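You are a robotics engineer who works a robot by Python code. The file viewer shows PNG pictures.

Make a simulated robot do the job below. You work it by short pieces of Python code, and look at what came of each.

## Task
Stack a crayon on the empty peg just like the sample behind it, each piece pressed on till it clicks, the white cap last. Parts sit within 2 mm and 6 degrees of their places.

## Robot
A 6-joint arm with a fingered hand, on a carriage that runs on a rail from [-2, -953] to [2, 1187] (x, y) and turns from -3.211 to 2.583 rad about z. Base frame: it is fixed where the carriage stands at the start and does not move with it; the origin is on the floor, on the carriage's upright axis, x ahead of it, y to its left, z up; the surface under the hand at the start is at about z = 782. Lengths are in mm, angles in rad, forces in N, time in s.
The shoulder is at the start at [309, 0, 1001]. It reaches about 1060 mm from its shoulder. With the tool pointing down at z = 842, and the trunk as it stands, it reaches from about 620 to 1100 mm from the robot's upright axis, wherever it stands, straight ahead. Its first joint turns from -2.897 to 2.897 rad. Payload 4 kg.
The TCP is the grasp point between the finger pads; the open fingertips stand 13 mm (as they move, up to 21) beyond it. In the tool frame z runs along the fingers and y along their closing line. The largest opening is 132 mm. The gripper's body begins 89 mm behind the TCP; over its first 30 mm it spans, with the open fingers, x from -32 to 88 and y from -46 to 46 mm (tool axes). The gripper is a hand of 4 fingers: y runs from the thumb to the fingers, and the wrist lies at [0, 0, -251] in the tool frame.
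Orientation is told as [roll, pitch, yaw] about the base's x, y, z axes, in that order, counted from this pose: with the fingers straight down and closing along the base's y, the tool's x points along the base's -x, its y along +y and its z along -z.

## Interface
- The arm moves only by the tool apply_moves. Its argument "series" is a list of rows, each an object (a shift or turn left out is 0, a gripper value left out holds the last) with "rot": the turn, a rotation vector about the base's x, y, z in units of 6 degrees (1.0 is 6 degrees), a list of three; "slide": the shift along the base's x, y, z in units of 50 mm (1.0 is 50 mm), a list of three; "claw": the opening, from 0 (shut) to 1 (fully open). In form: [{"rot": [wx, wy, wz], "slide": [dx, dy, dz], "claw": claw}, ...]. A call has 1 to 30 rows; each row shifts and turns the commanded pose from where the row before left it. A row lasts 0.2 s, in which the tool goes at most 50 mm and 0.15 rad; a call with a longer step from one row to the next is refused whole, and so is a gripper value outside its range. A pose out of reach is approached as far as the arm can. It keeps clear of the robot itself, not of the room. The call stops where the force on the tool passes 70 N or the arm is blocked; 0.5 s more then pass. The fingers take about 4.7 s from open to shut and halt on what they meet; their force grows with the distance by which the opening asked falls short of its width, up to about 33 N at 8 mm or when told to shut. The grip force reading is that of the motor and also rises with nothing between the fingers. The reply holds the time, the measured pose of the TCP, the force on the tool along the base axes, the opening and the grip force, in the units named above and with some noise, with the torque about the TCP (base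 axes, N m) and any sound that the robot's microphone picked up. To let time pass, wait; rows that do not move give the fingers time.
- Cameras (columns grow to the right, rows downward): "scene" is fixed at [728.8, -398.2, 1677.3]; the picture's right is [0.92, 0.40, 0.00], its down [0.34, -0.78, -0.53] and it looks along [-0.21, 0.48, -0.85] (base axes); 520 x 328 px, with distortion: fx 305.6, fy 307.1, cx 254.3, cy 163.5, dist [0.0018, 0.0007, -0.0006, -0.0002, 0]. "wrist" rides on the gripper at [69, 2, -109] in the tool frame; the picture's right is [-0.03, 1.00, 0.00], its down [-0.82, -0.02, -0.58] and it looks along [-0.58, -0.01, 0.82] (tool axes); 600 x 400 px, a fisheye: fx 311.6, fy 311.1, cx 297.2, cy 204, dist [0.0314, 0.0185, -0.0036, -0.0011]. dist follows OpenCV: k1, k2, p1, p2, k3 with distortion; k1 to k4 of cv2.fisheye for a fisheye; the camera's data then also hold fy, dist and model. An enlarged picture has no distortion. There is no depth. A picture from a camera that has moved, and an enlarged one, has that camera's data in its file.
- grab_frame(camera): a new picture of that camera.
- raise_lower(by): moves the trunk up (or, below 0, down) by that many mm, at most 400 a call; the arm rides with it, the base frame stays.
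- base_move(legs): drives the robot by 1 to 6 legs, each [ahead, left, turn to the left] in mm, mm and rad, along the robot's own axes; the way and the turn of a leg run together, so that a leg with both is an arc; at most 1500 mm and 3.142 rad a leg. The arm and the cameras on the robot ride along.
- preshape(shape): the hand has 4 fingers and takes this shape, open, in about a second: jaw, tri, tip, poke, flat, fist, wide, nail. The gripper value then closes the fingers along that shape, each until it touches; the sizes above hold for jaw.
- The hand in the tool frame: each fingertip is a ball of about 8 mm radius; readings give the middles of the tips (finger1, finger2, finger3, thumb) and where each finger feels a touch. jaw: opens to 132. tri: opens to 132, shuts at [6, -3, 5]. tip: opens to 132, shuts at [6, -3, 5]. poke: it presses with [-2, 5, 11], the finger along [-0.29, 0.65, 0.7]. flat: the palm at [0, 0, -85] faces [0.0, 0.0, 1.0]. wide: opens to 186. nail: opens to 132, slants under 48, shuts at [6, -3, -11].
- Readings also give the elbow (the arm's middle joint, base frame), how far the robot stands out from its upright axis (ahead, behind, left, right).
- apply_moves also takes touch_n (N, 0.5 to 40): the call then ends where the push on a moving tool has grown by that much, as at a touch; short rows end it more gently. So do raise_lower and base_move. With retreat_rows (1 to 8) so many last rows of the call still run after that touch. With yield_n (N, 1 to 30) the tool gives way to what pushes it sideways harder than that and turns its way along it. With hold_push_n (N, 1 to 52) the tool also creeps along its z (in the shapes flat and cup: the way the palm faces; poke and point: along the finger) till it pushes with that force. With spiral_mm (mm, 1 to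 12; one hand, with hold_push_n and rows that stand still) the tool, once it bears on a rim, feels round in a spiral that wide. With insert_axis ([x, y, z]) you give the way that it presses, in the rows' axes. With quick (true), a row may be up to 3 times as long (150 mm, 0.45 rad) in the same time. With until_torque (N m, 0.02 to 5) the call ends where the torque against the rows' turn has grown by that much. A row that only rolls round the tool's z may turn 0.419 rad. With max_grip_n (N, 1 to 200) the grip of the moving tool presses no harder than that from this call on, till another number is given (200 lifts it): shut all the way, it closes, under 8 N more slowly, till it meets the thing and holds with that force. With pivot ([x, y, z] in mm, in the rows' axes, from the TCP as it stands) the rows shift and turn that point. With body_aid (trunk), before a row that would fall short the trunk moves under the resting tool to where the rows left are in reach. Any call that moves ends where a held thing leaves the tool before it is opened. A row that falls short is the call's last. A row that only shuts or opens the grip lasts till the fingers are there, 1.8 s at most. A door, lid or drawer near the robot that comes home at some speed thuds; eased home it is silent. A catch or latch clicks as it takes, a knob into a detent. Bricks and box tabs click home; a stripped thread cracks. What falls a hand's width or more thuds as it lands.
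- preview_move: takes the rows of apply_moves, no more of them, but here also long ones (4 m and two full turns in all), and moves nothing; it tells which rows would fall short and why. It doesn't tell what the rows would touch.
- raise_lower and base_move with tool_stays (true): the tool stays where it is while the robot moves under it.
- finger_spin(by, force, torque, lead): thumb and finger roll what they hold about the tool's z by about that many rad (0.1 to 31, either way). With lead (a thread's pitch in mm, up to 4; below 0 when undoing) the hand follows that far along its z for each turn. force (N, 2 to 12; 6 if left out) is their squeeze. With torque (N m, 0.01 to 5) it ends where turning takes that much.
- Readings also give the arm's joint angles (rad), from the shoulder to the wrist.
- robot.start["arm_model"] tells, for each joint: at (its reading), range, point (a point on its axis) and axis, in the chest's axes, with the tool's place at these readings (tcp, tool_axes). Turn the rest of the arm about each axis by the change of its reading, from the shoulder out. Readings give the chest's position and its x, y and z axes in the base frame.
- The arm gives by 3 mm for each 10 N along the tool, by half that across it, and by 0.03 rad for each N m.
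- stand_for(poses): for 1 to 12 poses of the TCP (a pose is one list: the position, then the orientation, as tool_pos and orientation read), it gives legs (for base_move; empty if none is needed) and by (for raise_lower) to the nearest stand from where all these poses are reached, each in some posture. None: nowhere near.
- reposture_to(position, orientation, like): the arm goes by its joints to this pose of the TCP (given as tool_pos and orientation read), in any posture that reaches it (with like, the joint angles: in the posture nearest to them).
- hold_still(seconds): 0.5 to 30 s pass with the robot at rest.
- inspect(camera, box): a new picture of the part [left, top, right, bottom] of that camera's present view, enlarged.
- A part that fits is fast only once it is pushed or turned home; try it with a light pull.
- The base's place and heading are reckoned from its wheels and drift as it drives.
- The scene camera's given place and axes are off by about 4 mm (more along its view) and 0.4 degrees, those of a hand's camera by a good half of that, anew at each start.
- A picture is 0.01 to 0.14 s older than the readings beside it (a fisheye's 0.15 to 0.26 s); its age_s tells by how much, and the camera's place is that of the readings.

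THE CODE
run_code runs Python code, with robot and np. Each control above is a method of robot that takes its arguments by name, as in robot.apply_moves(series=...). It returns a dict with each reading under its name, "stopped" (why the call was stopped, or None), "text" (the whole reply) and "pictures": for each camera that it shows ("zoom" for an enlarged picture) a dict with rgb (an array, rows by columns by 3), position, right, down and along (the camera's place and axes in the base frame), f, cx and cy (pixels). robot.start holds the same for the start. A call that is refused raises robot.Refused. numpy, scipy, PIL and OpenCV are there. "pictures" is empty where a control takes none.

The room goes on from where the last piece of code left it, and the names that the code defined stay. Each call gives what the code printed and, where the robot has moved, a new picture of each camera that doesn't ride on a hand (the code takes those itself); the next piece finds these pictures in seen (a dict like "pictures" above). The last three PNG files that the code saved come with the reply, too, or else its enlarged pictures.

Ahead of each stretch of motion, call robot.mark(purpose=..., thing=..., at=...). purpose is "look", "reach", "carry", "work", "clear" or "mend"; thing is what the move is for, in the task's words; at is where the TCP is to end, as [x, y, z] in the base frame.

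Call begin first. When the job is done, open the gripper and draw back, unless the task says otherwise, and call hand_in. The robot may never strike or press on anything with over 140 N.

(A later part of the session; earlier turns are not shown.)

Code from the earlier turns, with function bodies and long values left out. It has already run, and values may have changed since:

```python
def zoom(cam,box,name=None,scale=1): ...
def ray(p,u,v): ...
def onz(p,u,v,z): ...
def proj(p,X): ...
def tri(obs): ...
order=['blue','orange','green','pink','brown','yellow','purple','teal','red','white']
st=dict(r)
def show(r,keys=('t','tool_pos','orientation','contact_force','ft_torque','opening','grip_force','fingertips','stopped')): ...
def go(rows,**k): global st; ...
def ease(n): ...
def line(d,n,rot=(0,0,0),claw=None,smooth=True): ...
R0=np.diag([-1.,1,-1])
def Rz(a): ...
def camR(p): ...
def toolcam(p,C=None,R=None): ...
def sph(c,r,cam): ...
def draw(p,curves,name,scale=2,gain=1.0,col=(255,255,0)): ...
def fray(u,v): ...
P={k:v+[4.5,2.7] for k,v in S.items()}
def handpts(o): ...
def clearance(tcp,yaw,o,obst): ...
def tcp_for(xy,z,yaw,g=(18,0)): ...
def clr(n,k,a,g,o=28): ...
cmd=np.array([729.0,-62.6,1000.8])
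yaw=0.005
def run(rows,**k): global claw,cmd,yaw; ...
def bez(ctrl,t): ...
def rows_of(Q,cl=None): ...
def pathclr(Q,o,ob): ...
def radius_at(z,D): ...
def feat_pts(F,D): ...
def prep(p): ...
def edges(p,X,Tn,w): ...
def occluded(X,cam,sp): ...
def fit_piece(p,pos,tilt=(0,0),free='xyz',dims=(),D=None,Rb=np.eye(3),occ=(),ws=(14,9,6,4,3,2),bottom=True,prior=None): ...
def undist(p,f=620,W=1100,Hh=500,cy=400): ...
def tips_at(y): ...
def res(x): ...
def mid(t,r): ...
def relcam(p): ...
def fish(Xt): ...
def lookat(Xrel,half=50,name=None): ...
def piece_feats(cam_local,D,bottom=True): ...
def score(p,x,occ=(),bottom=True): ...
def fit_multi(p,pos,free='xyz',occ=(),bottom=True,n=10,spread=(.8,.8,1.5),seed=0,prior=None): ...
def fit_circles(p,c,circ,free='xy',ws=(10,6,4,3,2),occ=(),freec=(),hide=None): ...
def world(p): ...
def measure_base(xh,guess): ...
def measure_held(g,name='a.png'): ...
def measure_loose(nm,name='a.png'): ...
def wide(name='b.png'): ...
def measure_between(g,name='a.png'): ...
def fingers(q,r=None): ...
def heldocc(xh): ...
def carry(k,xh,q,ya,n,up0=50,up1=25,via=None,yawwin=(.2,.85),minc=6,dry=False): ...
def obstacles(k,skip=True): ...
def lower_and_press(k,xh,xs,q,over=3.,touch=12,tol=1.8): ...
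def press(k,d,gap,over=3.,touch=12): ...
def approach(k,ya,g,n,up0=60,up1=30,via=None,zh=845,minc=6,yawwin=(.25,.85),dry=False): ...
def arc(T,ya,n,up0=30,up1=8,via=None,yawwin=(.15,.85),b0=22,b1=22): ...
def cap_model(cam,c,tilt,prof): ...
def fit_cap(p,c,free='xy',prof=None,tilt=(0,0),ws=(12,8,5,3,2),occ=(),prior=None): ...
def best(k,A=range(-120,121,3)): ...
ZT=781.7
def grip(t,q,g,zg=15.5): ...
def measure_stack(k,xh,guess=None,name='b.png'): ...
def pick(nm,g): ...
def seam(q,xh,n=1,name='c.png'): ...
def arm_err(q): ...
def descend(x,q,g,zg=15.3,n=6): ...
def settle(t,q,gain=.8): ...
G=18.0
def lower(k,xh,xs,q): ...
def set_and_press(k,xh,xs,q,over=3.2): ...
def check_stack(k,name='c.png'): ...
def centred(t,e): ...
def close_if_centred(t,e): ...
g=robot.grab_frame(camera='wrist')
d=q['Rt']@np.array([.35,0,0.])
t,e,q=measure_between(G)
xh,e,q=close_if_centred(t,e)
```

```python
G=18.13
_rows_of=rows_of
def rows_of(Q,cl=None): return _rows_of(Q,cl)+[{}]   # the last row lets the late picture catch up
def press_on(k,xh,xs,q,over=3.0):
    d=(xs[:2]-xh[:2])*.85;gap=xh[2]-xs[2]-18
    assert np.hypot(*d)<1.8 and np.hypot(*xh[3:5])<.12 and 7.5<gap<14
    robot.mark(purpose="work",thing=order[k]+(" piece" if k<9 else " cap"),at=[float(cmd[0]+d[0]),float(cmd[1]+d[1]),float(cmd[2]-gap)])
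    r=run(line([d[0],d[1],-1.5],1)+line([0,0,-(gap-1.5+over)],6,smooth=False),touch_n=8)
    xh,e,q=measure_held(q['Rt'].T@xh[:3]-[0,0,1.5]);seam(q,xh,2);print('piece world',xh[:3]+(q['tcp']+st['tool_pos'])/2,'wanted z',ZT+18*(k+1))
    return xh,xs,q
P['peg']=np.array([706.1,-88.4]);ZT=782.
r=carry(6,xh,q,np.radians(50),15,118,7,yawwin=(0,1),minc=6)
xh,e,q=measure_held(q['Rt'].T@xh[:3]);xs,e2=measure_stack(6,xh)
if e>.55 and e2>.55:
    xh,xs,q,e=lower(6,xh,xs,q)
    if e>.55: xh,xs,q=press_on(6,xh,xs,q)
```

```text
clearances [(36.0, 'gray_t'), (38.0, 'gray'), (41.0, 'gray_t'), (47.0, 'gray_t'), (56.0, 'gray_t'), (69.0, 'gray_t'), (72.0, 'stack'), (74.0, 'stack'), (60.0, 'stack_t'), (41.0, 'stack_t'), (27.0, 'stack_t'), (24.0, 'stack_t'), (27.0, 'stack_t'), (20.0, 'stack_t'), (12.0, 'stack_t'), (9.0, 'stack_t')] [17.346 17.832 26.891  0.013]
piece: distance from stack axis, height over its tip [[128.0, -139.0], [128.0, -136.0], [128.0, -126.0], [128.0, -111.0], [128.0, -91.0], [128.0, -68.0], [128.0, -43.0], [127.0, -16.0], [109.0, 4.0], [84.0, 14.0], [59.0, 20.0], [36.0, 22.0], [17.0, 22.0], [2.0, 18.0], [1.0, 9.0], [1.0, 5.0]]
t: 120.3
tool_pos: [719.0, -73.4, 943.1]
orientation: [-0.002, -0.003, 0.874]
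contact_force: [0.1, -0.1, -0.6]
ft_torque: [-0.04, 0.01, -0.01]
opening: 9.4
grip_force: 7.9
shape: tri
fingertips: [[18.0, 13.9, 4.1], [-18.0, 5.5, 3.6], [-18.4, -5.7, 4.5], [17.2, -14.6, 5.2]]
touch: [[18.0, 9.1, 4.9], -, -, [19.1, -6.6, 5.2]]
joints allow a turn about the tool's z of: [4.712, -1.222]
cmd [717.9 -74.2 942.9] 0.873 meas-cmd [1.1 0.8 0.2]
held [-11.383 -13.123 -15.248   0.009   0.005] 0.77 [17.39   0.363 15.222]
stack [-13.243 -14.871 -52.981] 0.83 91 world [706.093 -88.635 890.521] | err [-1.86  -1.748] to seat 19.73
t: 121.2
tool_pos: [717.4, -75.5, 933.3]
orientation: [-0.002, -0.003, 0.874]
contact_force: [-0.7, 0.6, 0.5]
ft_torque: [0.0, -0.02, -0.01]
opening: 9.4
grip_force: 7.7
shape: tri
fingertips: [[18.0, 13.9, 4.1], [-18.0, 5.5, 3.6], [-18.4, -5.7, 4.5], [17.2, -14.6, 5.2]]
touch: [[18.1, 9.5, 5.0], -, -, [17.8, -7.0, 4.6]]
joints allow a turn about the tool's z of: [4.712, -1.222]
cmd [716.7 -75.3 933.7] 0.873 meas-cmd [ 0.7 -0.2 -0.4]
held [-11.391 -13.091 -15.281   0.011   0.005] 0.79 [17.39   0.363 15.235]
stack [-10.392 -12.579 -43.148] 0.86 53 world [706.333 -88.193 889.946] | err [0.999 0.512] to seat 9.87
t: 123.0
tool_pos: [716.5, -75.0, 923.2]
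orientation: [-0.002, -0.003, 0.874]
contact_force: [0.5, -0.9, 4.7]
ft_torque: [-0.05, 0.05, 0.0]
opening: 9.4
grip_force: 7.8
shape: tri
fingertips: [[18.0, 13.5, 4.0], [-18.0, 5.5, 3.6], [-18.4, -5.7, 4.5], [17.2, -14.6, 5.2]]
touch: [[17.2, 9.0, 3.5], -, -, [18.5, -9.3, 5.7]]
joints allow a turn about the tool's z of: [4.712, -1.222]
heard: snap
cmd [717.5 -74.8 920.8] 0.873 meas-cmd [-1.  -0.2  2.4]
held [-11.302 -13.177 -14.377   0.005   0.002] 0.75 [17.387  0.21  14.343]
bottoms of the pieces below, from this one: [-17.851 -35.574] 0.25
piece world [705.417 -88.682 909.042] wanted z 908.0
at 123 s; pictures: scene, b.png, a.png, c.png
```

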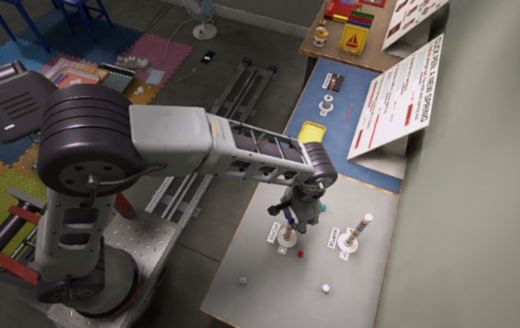

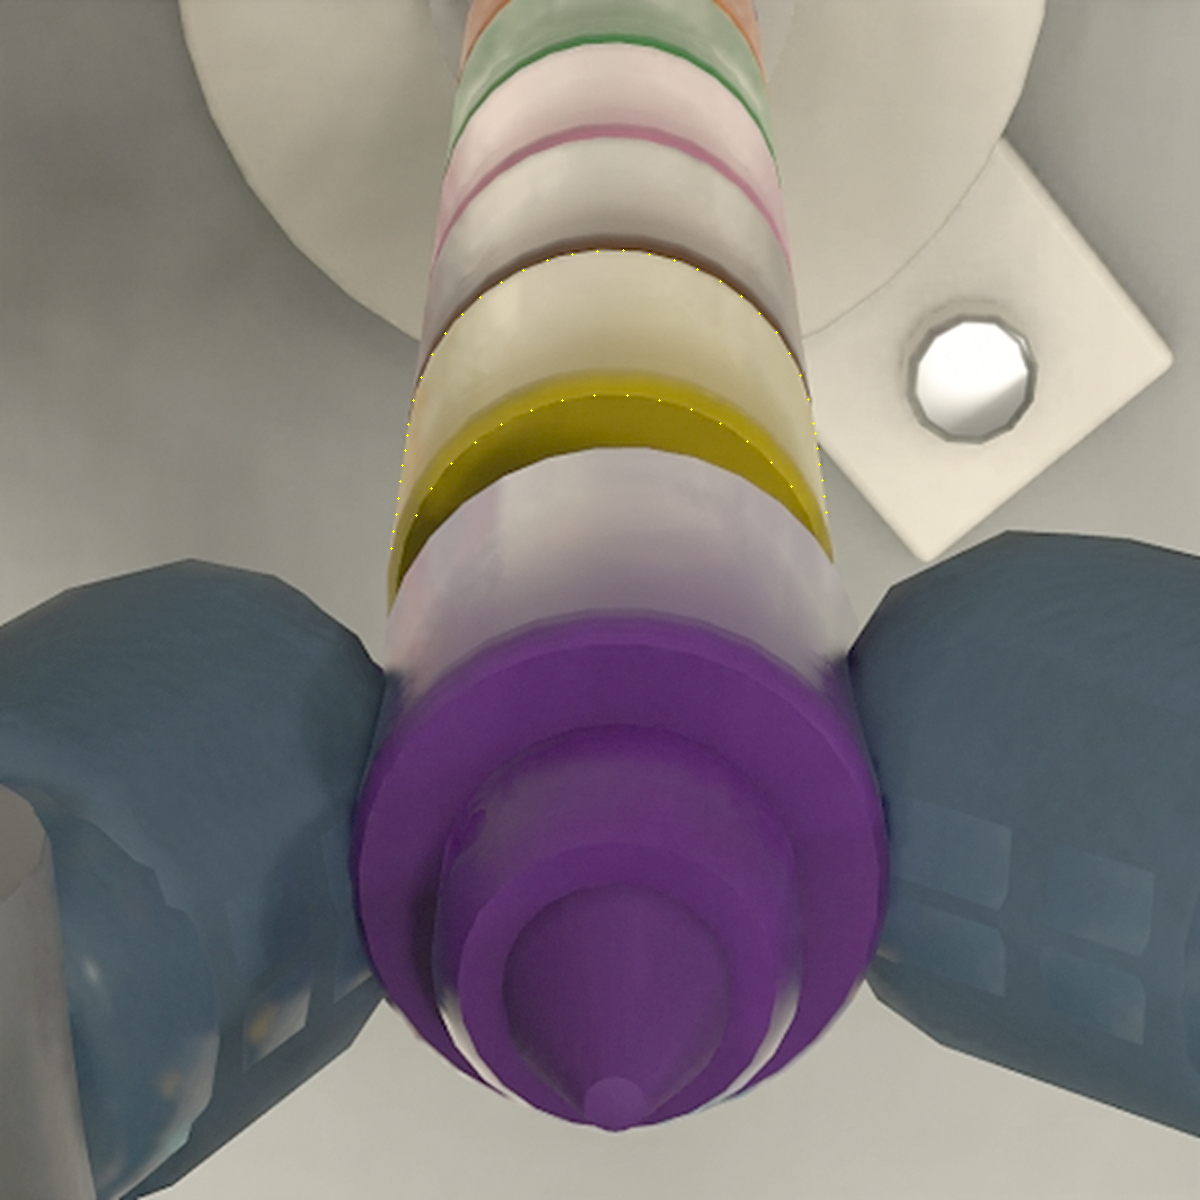

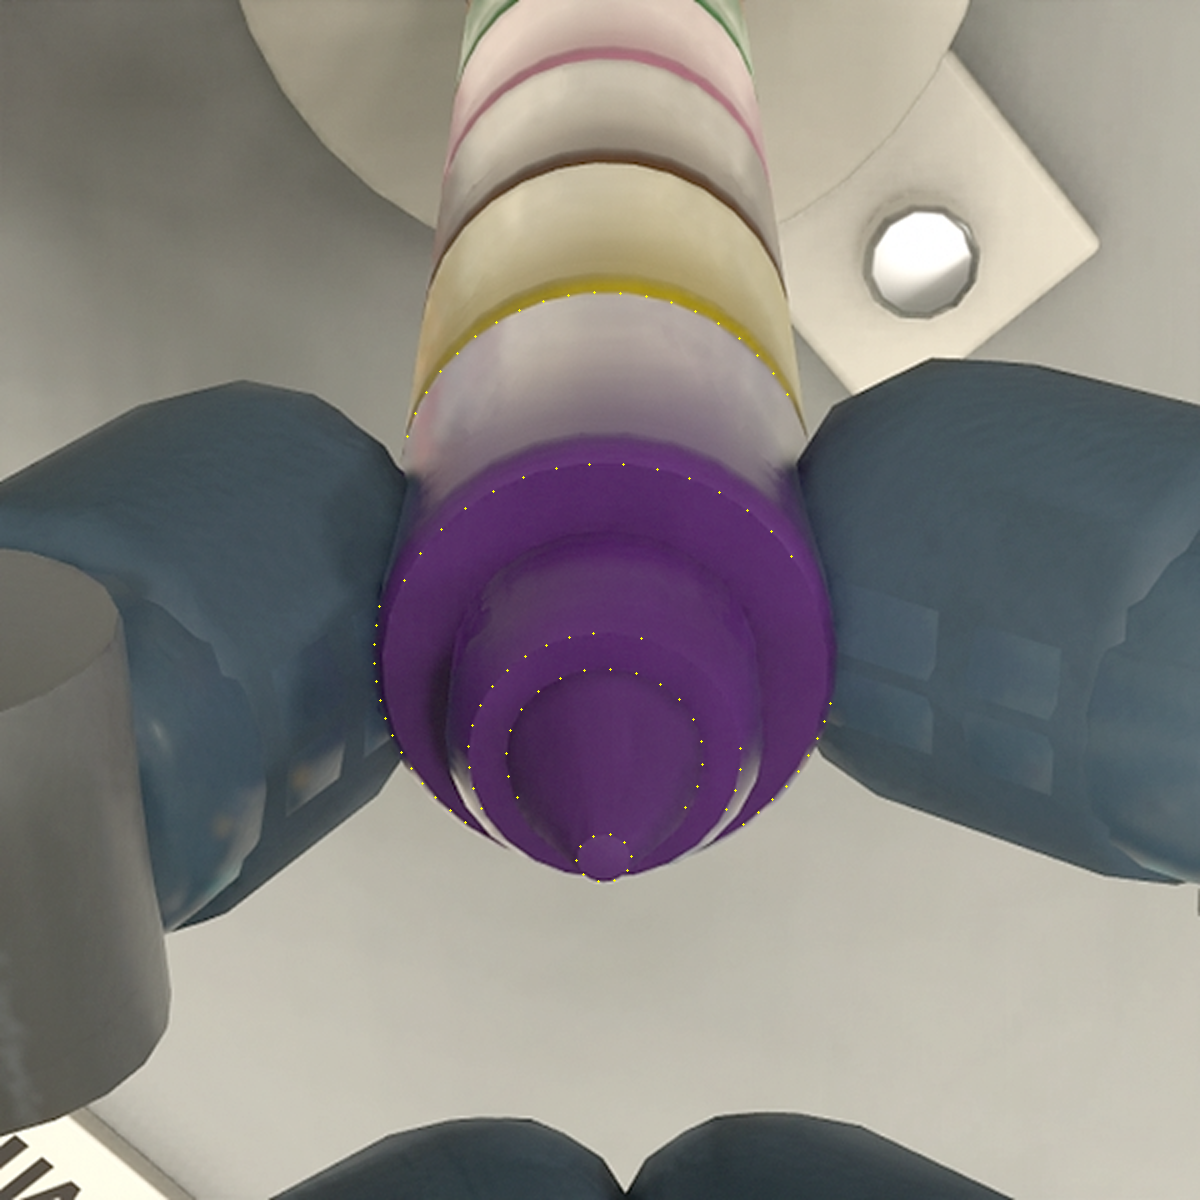

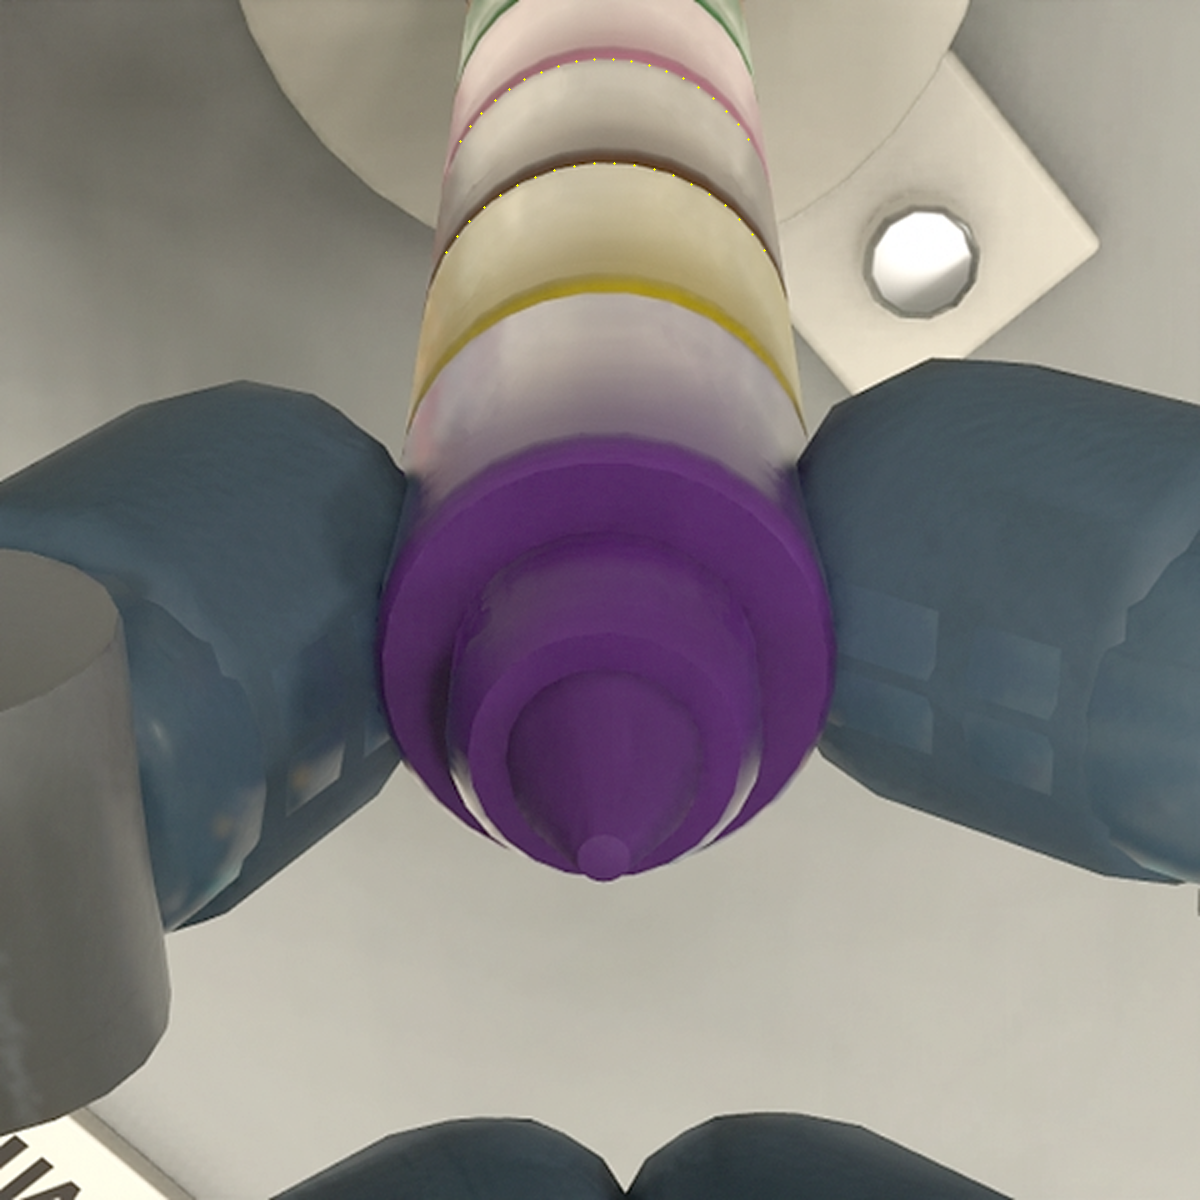

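```python
def settle(t,q,gain=.75):
    dt=t-[G,.3,16.];d=q['Rt']@(dt*[gain,.5*(abs(dt[1])>.8),.6*(dt[2]>1.5)])
    run(line(d,1,claw=24/132)+[{}]);return measure_between(G)
def pick(nm):
    global q
    x,e,q=measure_loose(nm)
    assert e>.55 and abs(x[2]+q['tcp'][2]-ZT)<2.5
    descend(x,q,G,zg=16.2);t,e,q=measure_between(G)
    for i in range(2):
        if e>.55 and not centred(t,e): t,e,q=settle(t,q)
    return (*close_if_centred(t,e),t)
r=approach(7,np.radians(38),18,15,32,60,yawwin=(0,1))
wide()
xh,e,q,t=pick('teal')
```

```text
clearances [(4.0, 'stack'), (4.0, 'stack'), (4.0, 'stack'), (8.0, 'stack_t'), (14.0, 'stack_t'), (26.0, 'stack_t'), (45.0, 'stack_t'), (46.0, 'sample'), (39.0, 'sample'), (41.0, 'sample'), (46.0, 'sample'), (46.0, 'sample'), (46.0, 'sample'), (33.0, 'teal_t'), (25.0, 'teal_t'), (22.0, 'teal_t')] [13.033 22.375 22.393  0.032]
t: 125.2
tool_pos: [716.5, -74.9, 923.7]
orientation: [-0.002, -0.003, 0.874]
contact_force: [0.6, 0.0, -0.7]
mean force: [0.07, 0.09, 0.7]
ft_torque: [-0.01, -0.02, 0.0]
opening: 29.5
grip_force: 0.1
shape: tri
fingertips: [[17.9, 23.7, 4.4], [-17.7, 21.5, 3.8], [-18.1, -21.4, 5.1], [18.3, -21.6, 5.0]]
joints allow a turn about the tool's z of: [4.712, -1.222]
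cmd [717.5 -74.8 920.8] 0.873 meas-cmd [-1.  -0.1  2.9]
t: 128.5
tool_pos: [790.9, 50.8, 845.3]
orientation: [-0.005, 0.0, 0.665]
contact_force: [-1.3, -0.4, 0.1]
ft_torque: [0.02, 0.0, 0.01]
opening: 29.4
grip_force: 0.1
shape: tri
fingertips: [[17.9, 23.7, 4.4], [-17.7, 21.5, 3.8], [-18.1, -21.4, 5.1], [18.3, -21.6, 5.0]]
joints allow a turn about the tool's z of: [4.363, -1.396]
cmd [793.1  54.9 845. ] 0.663 meas-cmd [-2.2 -4.1  0.3]
teal [-13.071  -8.591 -64.09 ] 0.79 tool [15.481  1.483 64.112] world [777.718  42.617 780.302]
d [  0.738   1.571 -47.92 ]
t: 130.2
tool_pos: [794.6, 55.7, 798.4]
orientation: [-0.003, -0.002, 0.665]
contact_force: [-0.1, -0.2, 0.0]
ft_torque: [0.02, 0.03, -0.01]
opening: 29.4
grip_force: 0.0
shape: tri
fingertips: [[17.9, 23.7, 4.4], [-17.7, 21.5, 3.8], [-18.1, -21.4, 5.1], [18.3, -21.6, 5.0]]
joints allow a turn about the tool's z of: [4.363, -1.396]
cmd [793.8  56.5 797.1] 0.663 meas-cmd [ 0.8 -0.8  1.3]
between [19.531  0.787 15.282] 0.81
t: 131.4
tool_pos: [793.4, 53.9, 796.3]
orientation: [-0.003, -0.002, 0.665]
contact_force: [-0.7, 1.1, -0.7]
ft_torque: [-0.04, 0.0, -0.03]
opening: 23.8
grip_force: 0.1
shape: tri
fingertips: [[18.5, 19.2, 4.9], [-18.4, 19.1, 5.3], [-17.8, -18.9, 5.1], [18.0, -20.3, 4.6]]
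joints allow a turn about the tool's z of: [4.363, -1.396]
cmd [793.   55.8 797.1] 0.663 meas-cmd [ 0.4 -1.9 -0.8]
between [18.713 -0.138 14.205] 0.85
t: 131.9
tool_pos: [792.7, 53.1, 795.4]
orientation: [-0.003, -0.002, 0.665]
contact_force: [0.9, -0.1, 0.0]
ft_torque: [0.01, -0.01, 0.0]
opening: 24.1
grip_force: 0.0
shape: tri
fingertips: [[18.1, 20.5, 5.1], [-17.6, 20.1, 4.8], [-18.1, -20.4, 4.6], [18.0, -20.3, 4.6]]
joints allow a turn about the tool's z of: [4.363, -1.396]
cmd [792.7  55.5 797.1] 0.663 meas-cmd [ 0.  -2.4 -1.7]
between [18.648 -0.122 14.411] 0.84
NOT CLOSED
at 132 s; pictures: scene, b.png, a.png
```

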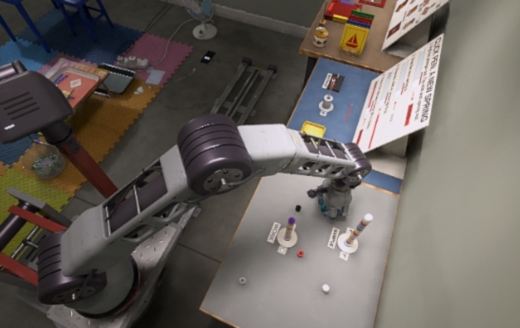

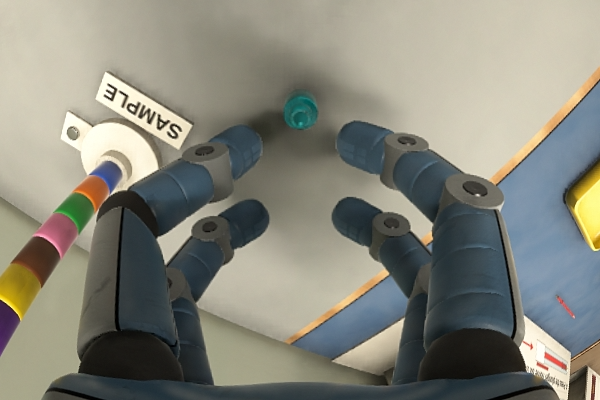

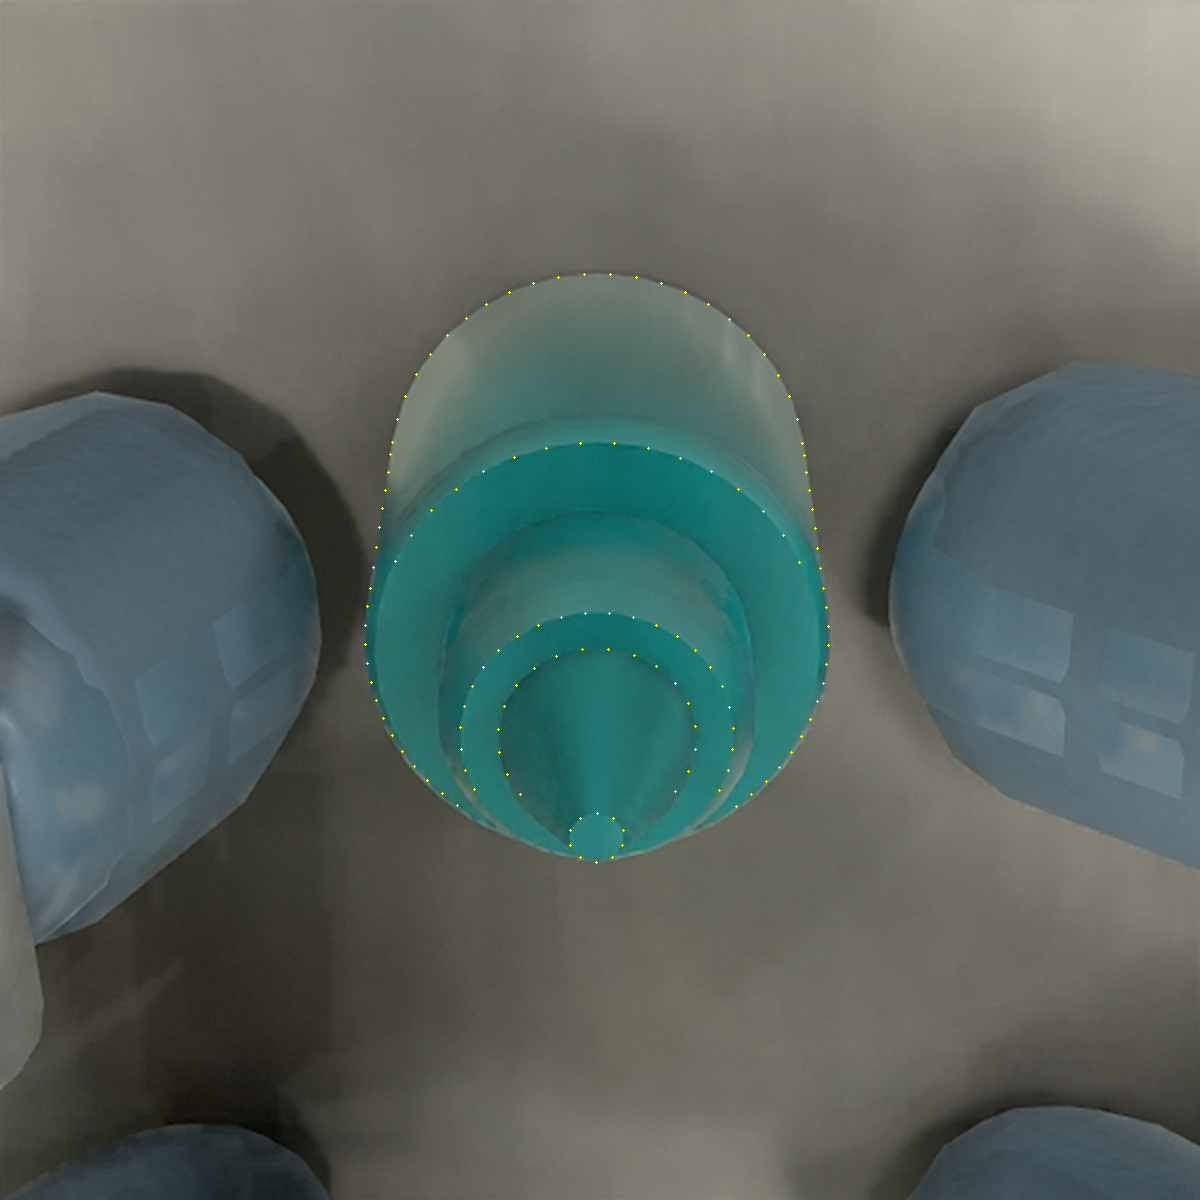

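```python
t,e,q=settle(t,q,gain=.95)
xh,e,q=close_if_centred(t,e)
```

```text
t: 132.4
tool_pos: [791.0, 53.7, 796.1]
orientation: [-0.003, -0.002, 0.665]
contact_force: [0.3, -0.5, 0.4]
ft_torque: [0.01, -0.02, -0.02]
opening: 24.1
grip_force: 0.1
shape: tri
fingertips: [[18.1, 20.5, 5.1], [-17.6, 20.1, 4.8], [-18.1, -20.4, 4.6], [18.0, -20.3, 4.6]]
joints allow a turn about the tool's z of: [4.363, -1.396]
cmd [792.3  55.2 797.1] 0.663 meas-cmd [-1.3 -1.5 -1. ]
between [17.736 -0.415 14.294] 0.82
t: 134.4
tool_pos: [791.0, 53.7, 796.0]
orientation: [-0.003, -0.002, 0.665]
contact_force: [0.1, 0.2, -0.2]
mean force: [-0.15, 0.1, 0.46]
ft_torque: [-0.03, 0.02, -0.01]
opening: 8.5
grip_force: 7.1
shape: tri
fingertips: [[18.1, 14.9, 5.6], [-18.3, 7.3, 4.7], [-18.4, -3.9, 5.3], [16.9, -14.1, 5.0]]
touch: [[18.5, 8.5, 5.3], -, -, [18.0, -8.2, 5.6]]
joints allow a turn about the tool's z of: [4.363, -1.396]
cmd [792.3  55.2 797.1] 0.663 meas-cmd [-1.3 -1.5 -1.1]
held [-13.584  -9.896 -13.804  -0.008   0.003] 0.84 [16.812  0.626 13.783]
at 134 s; pictures: scene, a.png, c.png
```

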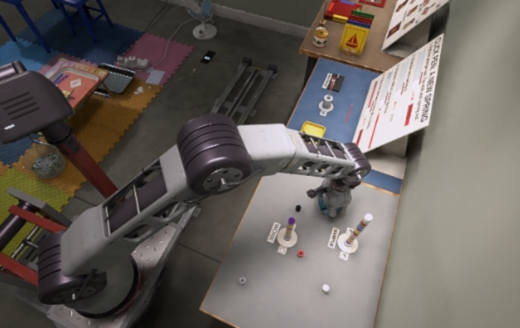

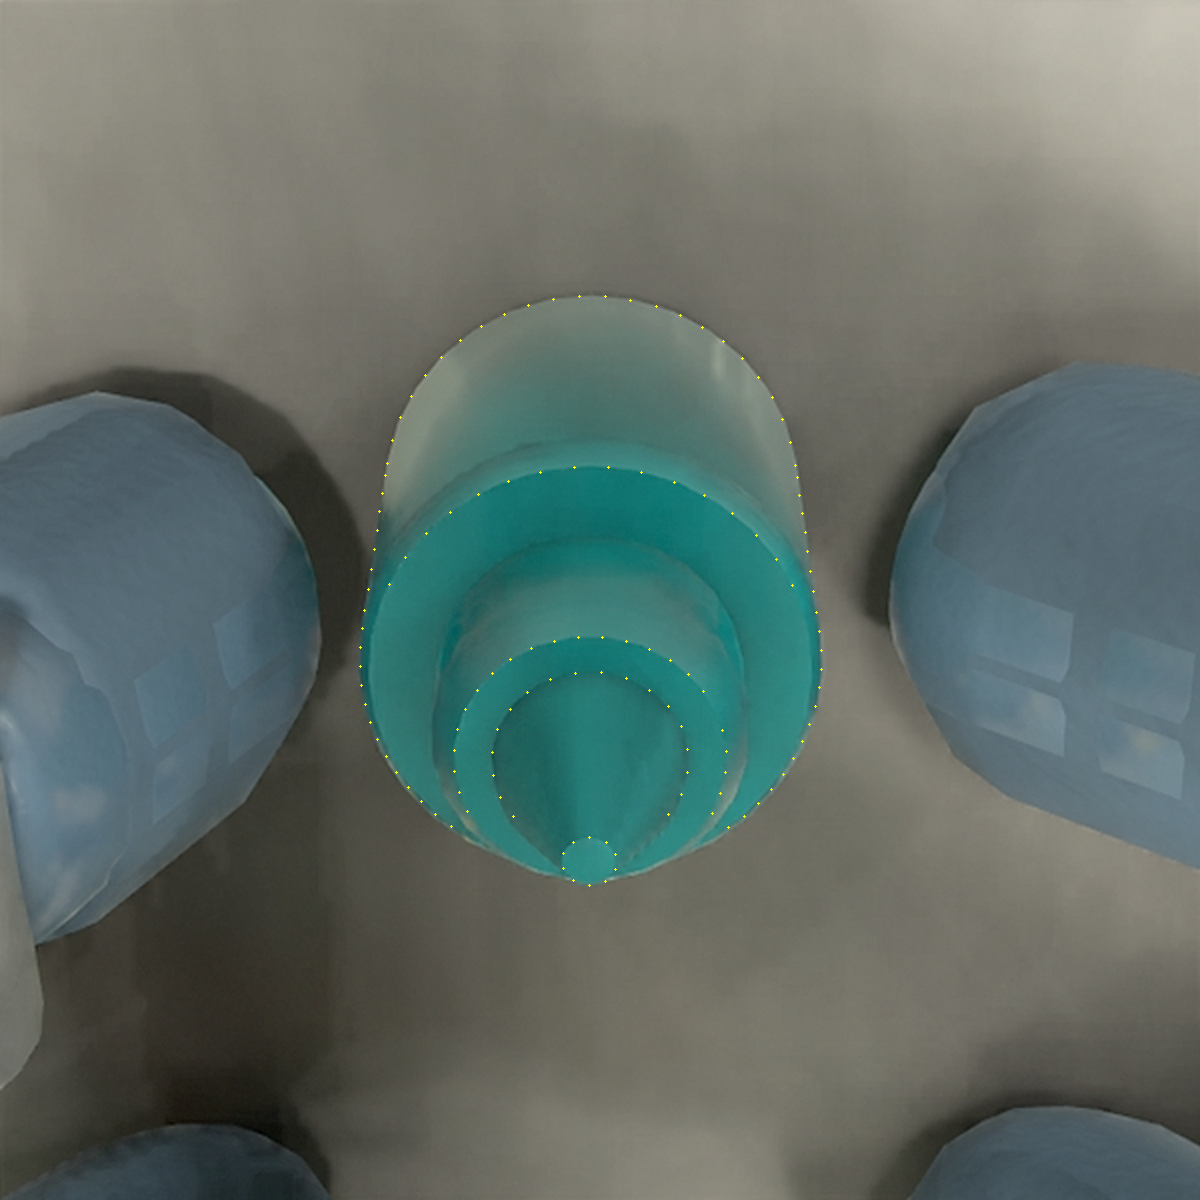

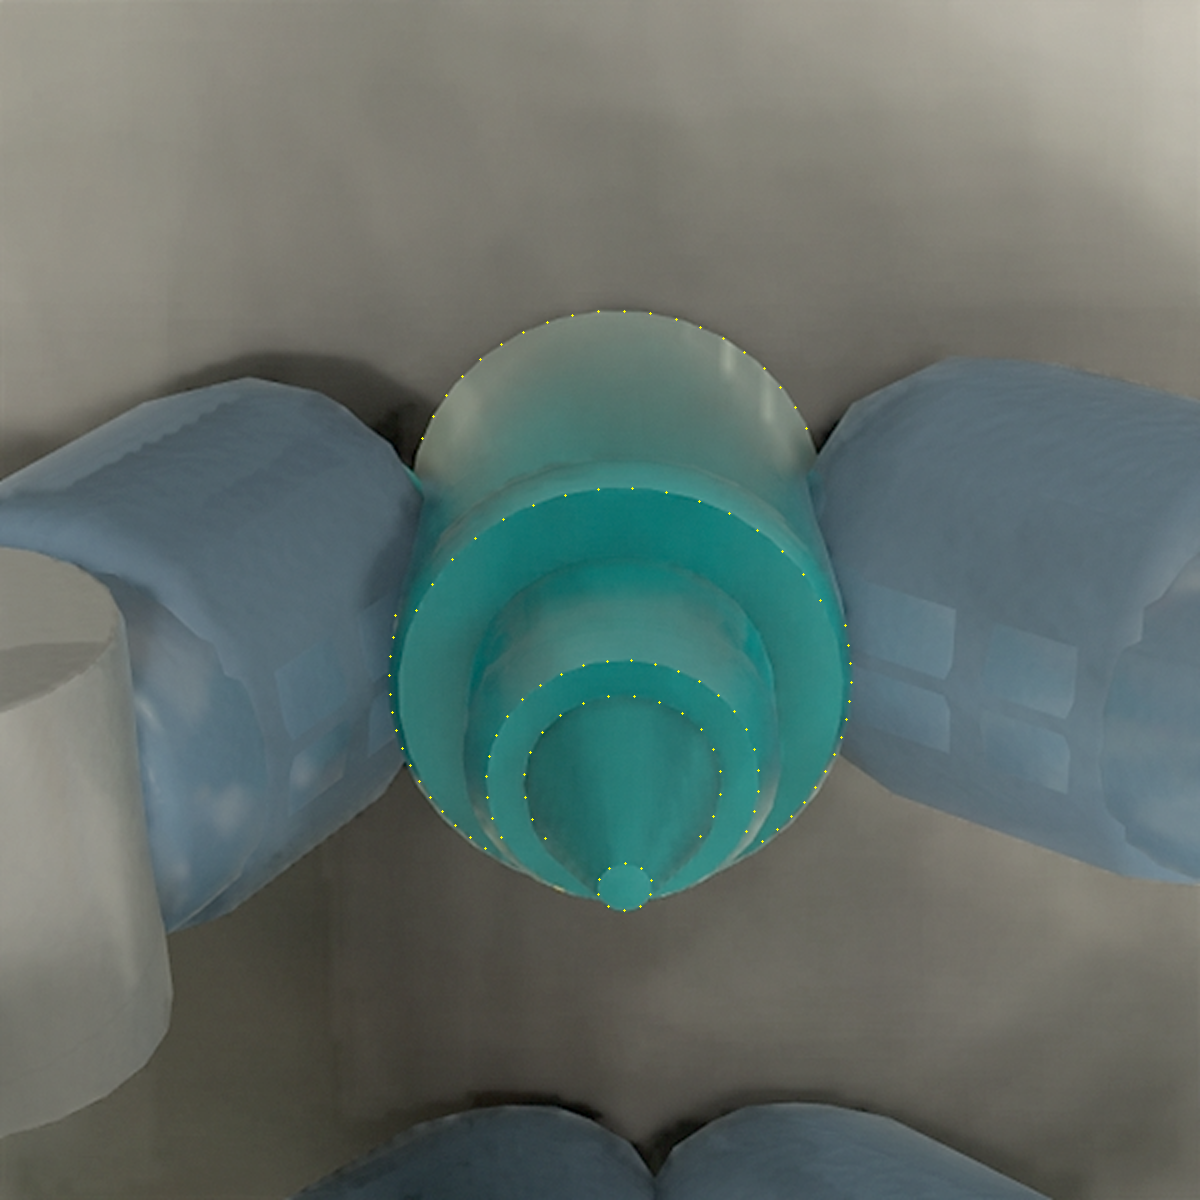

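```python
r=carry(7,xh,q,np.radians(14),16,118,7,yawwin=(0,1),minc=6)
xh,e,q=measure_held(q['Rt'].T@xh[:3]);xs,e2=measure_stack(7,xh)
if e>.55 and e2>.55:
    xh,xs,q,e=lower(7,xh,xs,q)
    if e>.55: xh,xs,q=press_on(7,xh,xs,q)
```

```text
clearances [(52.0, 'sample'), (52.0, 'sample'), (52.0, 'sample'), (52.0, 'sample'), (52.0, 'sample'), (52.0, 'sample'), (52.0, 'sample'), (51.0, 'sample'), (44.0, 'sample'), (46.0, 'sample'), (60.0, 'sample'), (46.0, 'stack_t'), (30.0, 'stack_t'), (22.0, 'stack_t'), (18.0, 'stack_t'), (10.0, 'stack_t'), (7.0, 'stack_t')] [11.834 23.698 27.848  0.066]
piece: distance from stack axis, height over its tip [[152.0, -157.0], [152.0, -154.0], [152.0, -144.0], [152.0, -129.0], [152.0, -109.0], [152.0, -85.0], [152.0, -59.0], [151.0, -31.0], [136.0, -8.0], [111.0, 6.0], [85.0, 15.0], [60.0, 20.0], [38.0, 22.0], [19.0, 21.0], [4.0, 17.0], [1.0, 9.0], [1.0, 5.0]]
t: 138.0
tool_pos: [723.1, -83.7, 958.4]
orientation: [0.001, -0.001, 0.249]
contact_force: [0.4, 0.8, -0.3]
ft_torque: [-0.04, 0.02, 0.0]
opening: 8.5
grip_force: 8.2
shape: tri
fingertips: [[18.1, 14.9, 5.6], [-18.3, 7.3, 4.7], [-18.4, -3.9, 5.3], [16.9, -14.1, 5.0]]
touch: [[19.1, 9.9, 4.5], -, -, [17.1, -7.5, 6.1]]
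joints allow a turn about the tool's z of: [4.189, -1.745]
cmd [722.9 -83.7 959.5] 0.244 meas-cmd [ 0.2  0.  -1.1]
held [-16.539  -3.425 -13.469  -0.003   0.005] 0.79 [16.893  0.697 13.448]
stack [-16.302  -4.425 -51.717] 0.83 70 world [706.634 -88.948 907.529] | err [ 0.237 -1.   ] to seat 20.25
t: 138.8
tool_pos: [721.6, -85.6, 949.9]
orientation: [0.001, 0.001, 0.249]
contact_force: [-0.7, 0.3, -0.2]
ft_torque: [-0.01, -0.01, 0.02]
opening: 8.5
grip_force: 8.2
shape: tri
fingertips: [[18.1, 14.9, 5.6], [-18.3, 7.3, 4.7], [-18.4, -3.9, 5.3], [16.9, -14.1, 5.0]]
touch: [[19.2, 8.6, 4.5], -, -, [17.9, -7.5, 4.6]]
joints allow a turn about the tool's z of: [4.189, -1.745]
cmd [723.3 -84.5 949.7] 0.244 meas-cmd [-1.7 -1.1  0.2]
held [-16.522  -3.463 -13.517  -0.005   0.006] 0.75 [16.87   0.692 13.514]
stack [-17.262  -3.734 -42.685] 0.85 62 world [705.276 -89.511 907.123] | err [-0.739 -0.271] to seat 11.17
t: 140.5
tool_pos: [720.9, -86.2, 938.5]
orientation: [0.003, -0.001, 0.249]
contact_force: [-0.2, -0.1, 6.4]
ft_torque: [0.0, 0.14, 0.01]
opening: 9.0
grip_force: 7.9
shape: tri
fingertips: [[18.7, 14.9, 4.9], [-18.3, 7.3, 4.7], [-18.4, -3.9, 5.3], [18.1, -13.3, 3.7]]
touch: [[19.1, 9.2, 4.0], -, -, [17.5, -7.9, 4.7]]
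joints allow a turn about the tool's z of: [4.189, -1.745]
heard: snap
cmd [722.6 -84.7 935.6] 0.244 meas-cmd [-1.7 -1.5  2.9]
held [-16.446  -3.31  -12.318  -0.003  -0.005] 0.76 [16.758  0.799 12.316]
bottoms of the pieces below, from this one: [-17.877 -35.615] 0.24
piece world [705.191 -89.249 926.288] wanted z 926.0
at 141 s; pictures: scene, b.png, a.png, c.png
```

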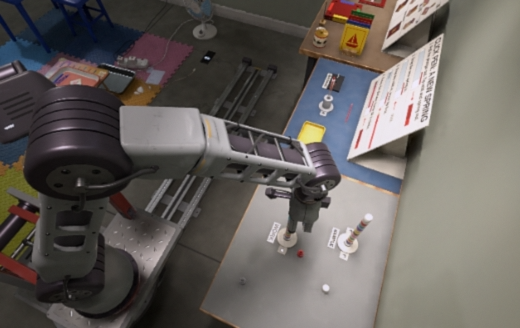

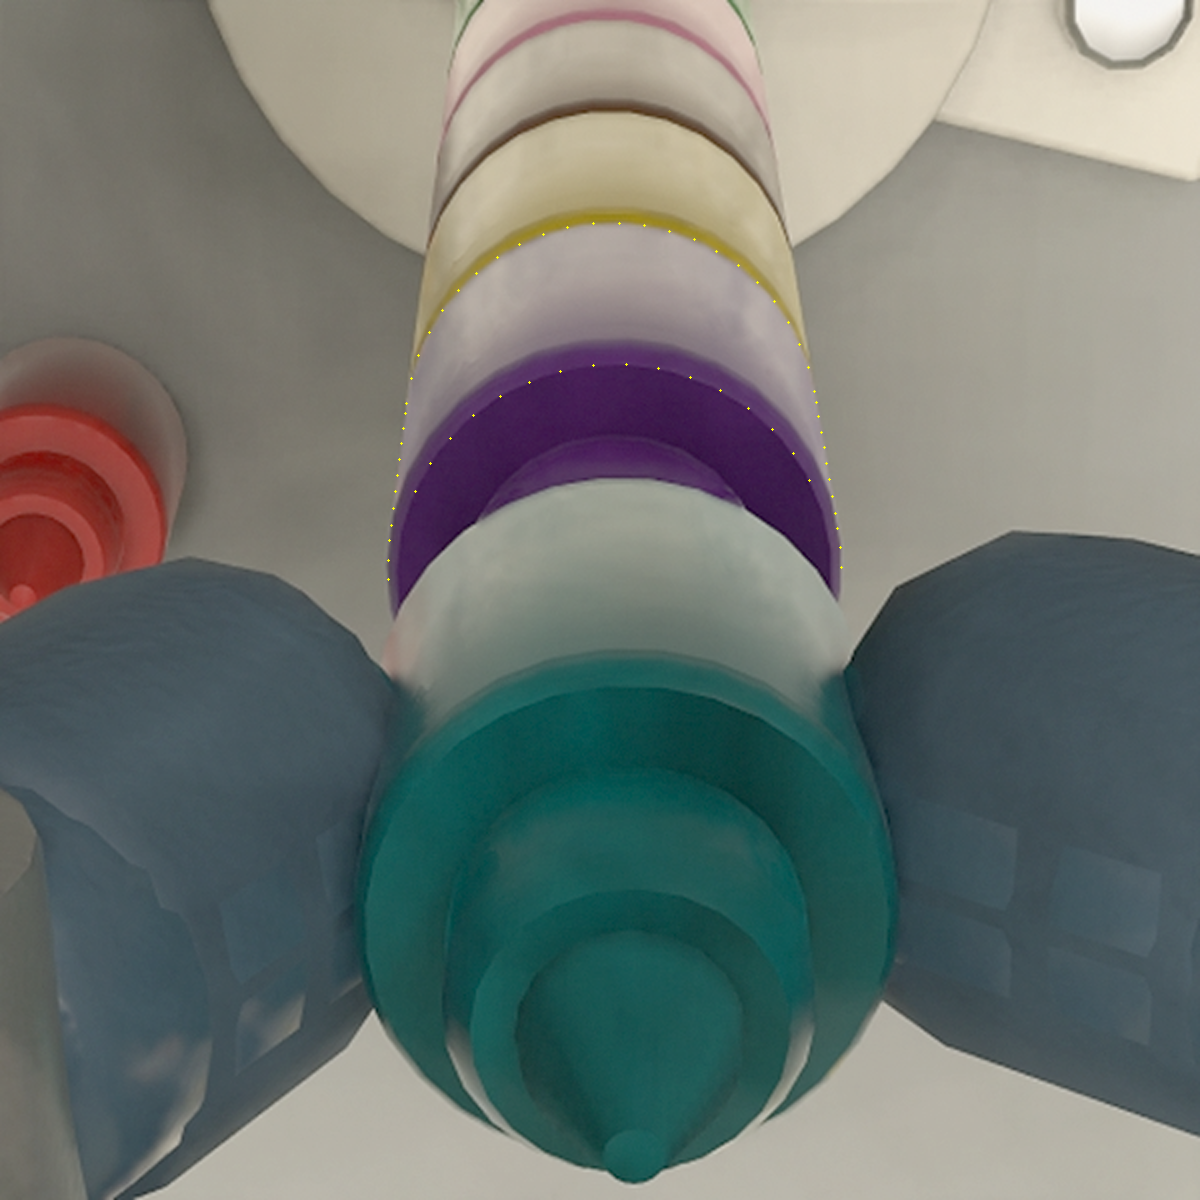

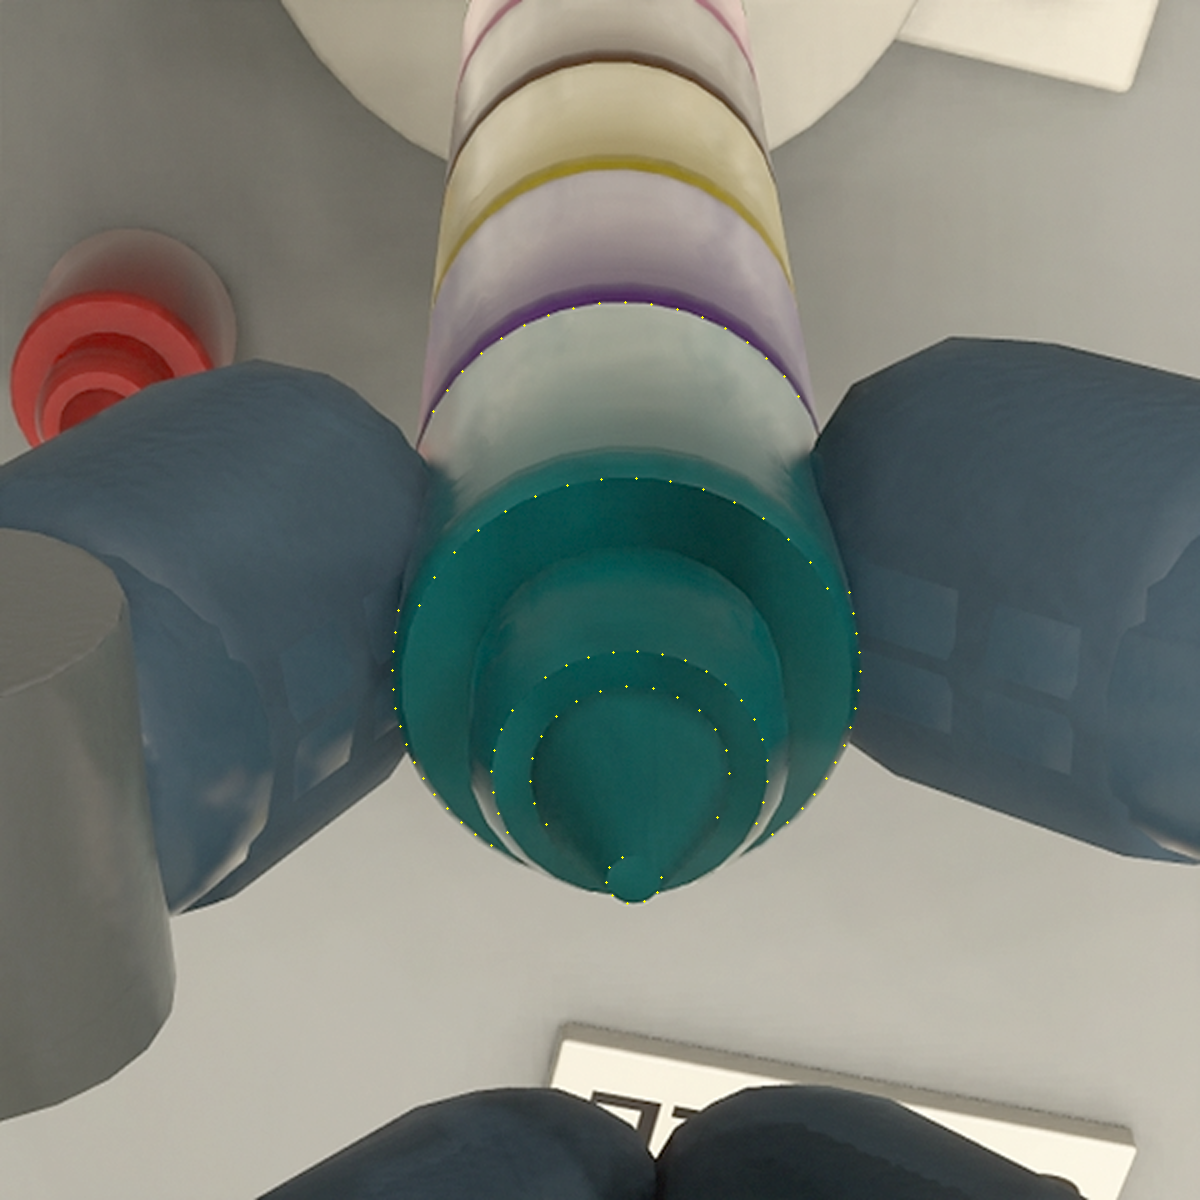

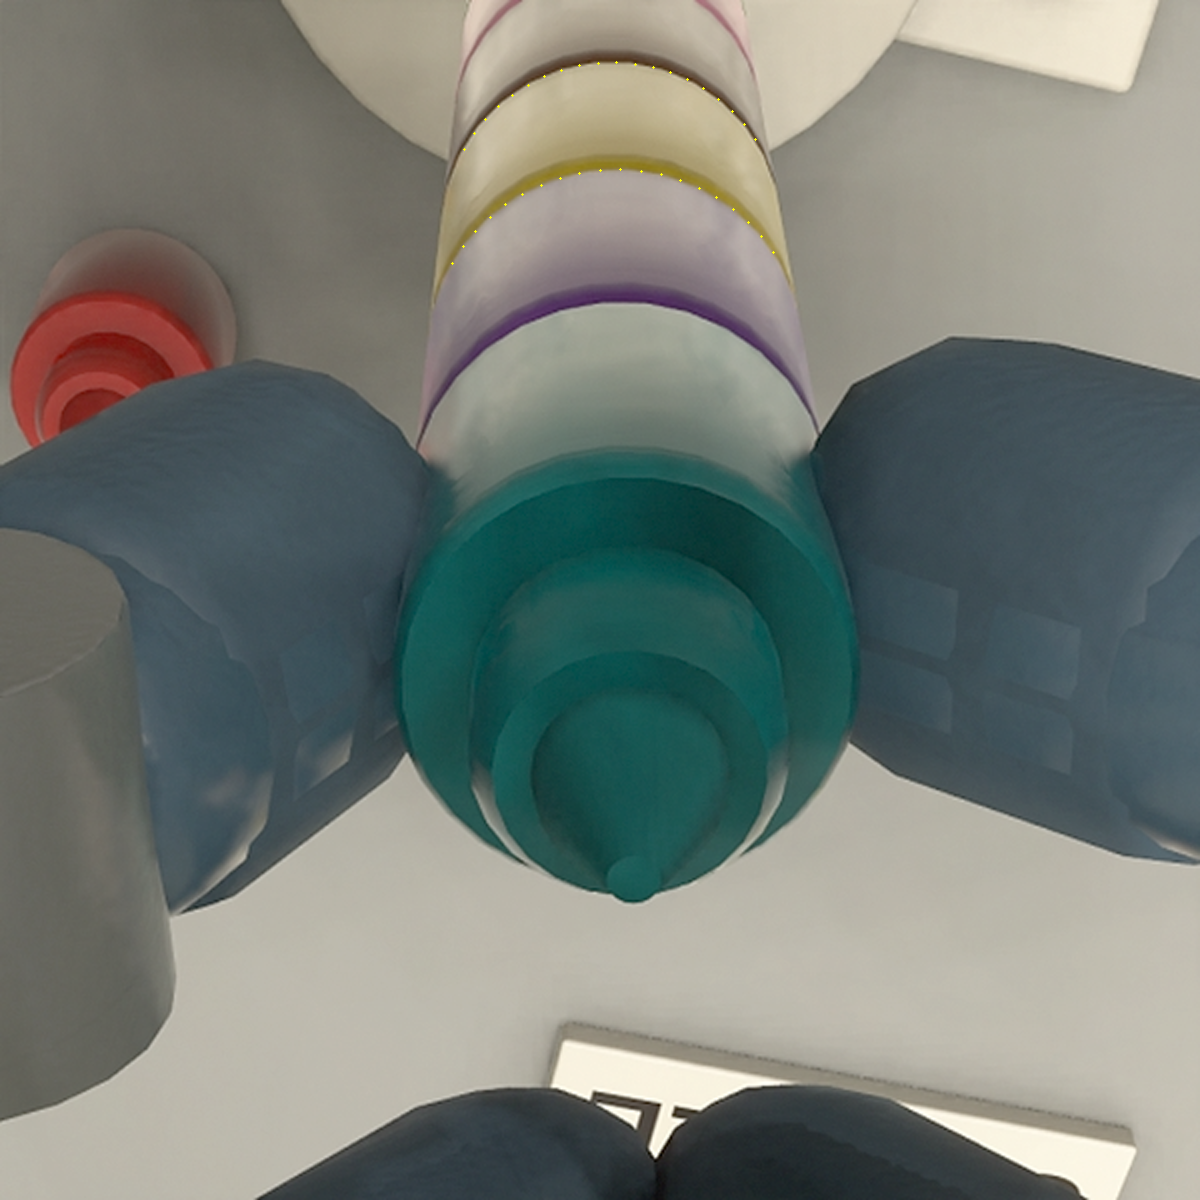

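```python
sz=zoom('scene',[255,170,345,250])
Rt=Rz(yaw)@R0;tcp=np.array(st['tool_pos'])
def box(lo,hi):
    pts=[]
    for ax in range(3):
        o=[i for i in range(3) if i!=ax]
        for a in (lo,hi):
            for b in (lo,hi):
                for s in np.linspace(lo[ax],hi[ax],14):
                    v=np.zeros(3);v[ax]=s;v[o[0]]=a[o[0]];v[o[1]]=b[o[1]];pts.append(v)
    return np.array(pts)@Rt.T+tcp-[3.7,1.5,0]
draw(sz,[box([58,-13,-128],[88,17,-100]),box([-35,-46,-138],[35,46,-89])],'a.png',gain=1.5)
def only_stack(k): return {a:b for a,b in obstacles(k).items() if a.startswith('stack')}
print([(a,min(clearance(tcp_for(P['red'],z,np.radians(a)),np.radians(a),29,only_stack(8)) for z in (797,830,870,900))) for a in range(4,30,2)])
Q=approach(8,np.radians(15),18,13,30,100,yawwin=(0,1),dry=True)
```

```text
[(4, (6.0, 'stack')), (6, (8.0, 'stack')), (8, (10.0, 'stack')), (10, (12.0, 'stack')), (12, (14.0, 'stack')), (14, (15.0, 'stack')), (16, (17.0, 'stack')), (18, (17.0, 'stack')), (20, (15.0, 'stack')), (22, (14.0, 'stack')), (24, (13.0, 'stack')), (26, (11.0, 'stack')), (28, (9.0, 'stack'))]
clearances [(3.0, 'stack'), (3.0, 'stack'), (3.0, 'stack'), (7.0, 'stack_t'), (7.0, 'stack_t'), (12.0, 'stack_t'), (25.0, 'stack_t'), (25.0, 'stack'), (22.0, 'stack'), (21.0, 'stack'), (21.0, 'stack'), (17.0, 'stack'), (16.0, 'stack'), (16.0, 'stack')] [18.924 10.519 23.768  0.005]
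[[ 722.6  -84.7  935.6    0.2]
 [ 722.6  -84.7  939.1    0.2]
 [ 722.6  -84.7  949.     0.2]
 [ 722.6  -84.7  964.1    0.2]
 [ 733.3  -90.6  975.9    0.2]
 [ 752.2 -101.2  972.9    0.3]
 [ 769.9 -111.   960.8    0.3]
 [ 776.3 -114.5  938.5    0.3]
 [ 776.3 -114.5  914.8    0.3]
 [ 776.3 -114.5  892.7    0.3]
 [ 776.3 -114.5  873.6    0.3]
 [ 776.3 -114.5  858.5    0.3]
 [ 776.3 -114.5  848.6    0.3]
 [ 776.3 -114.5  845.     0.3]]
at 141 s; pictures: a.png
```

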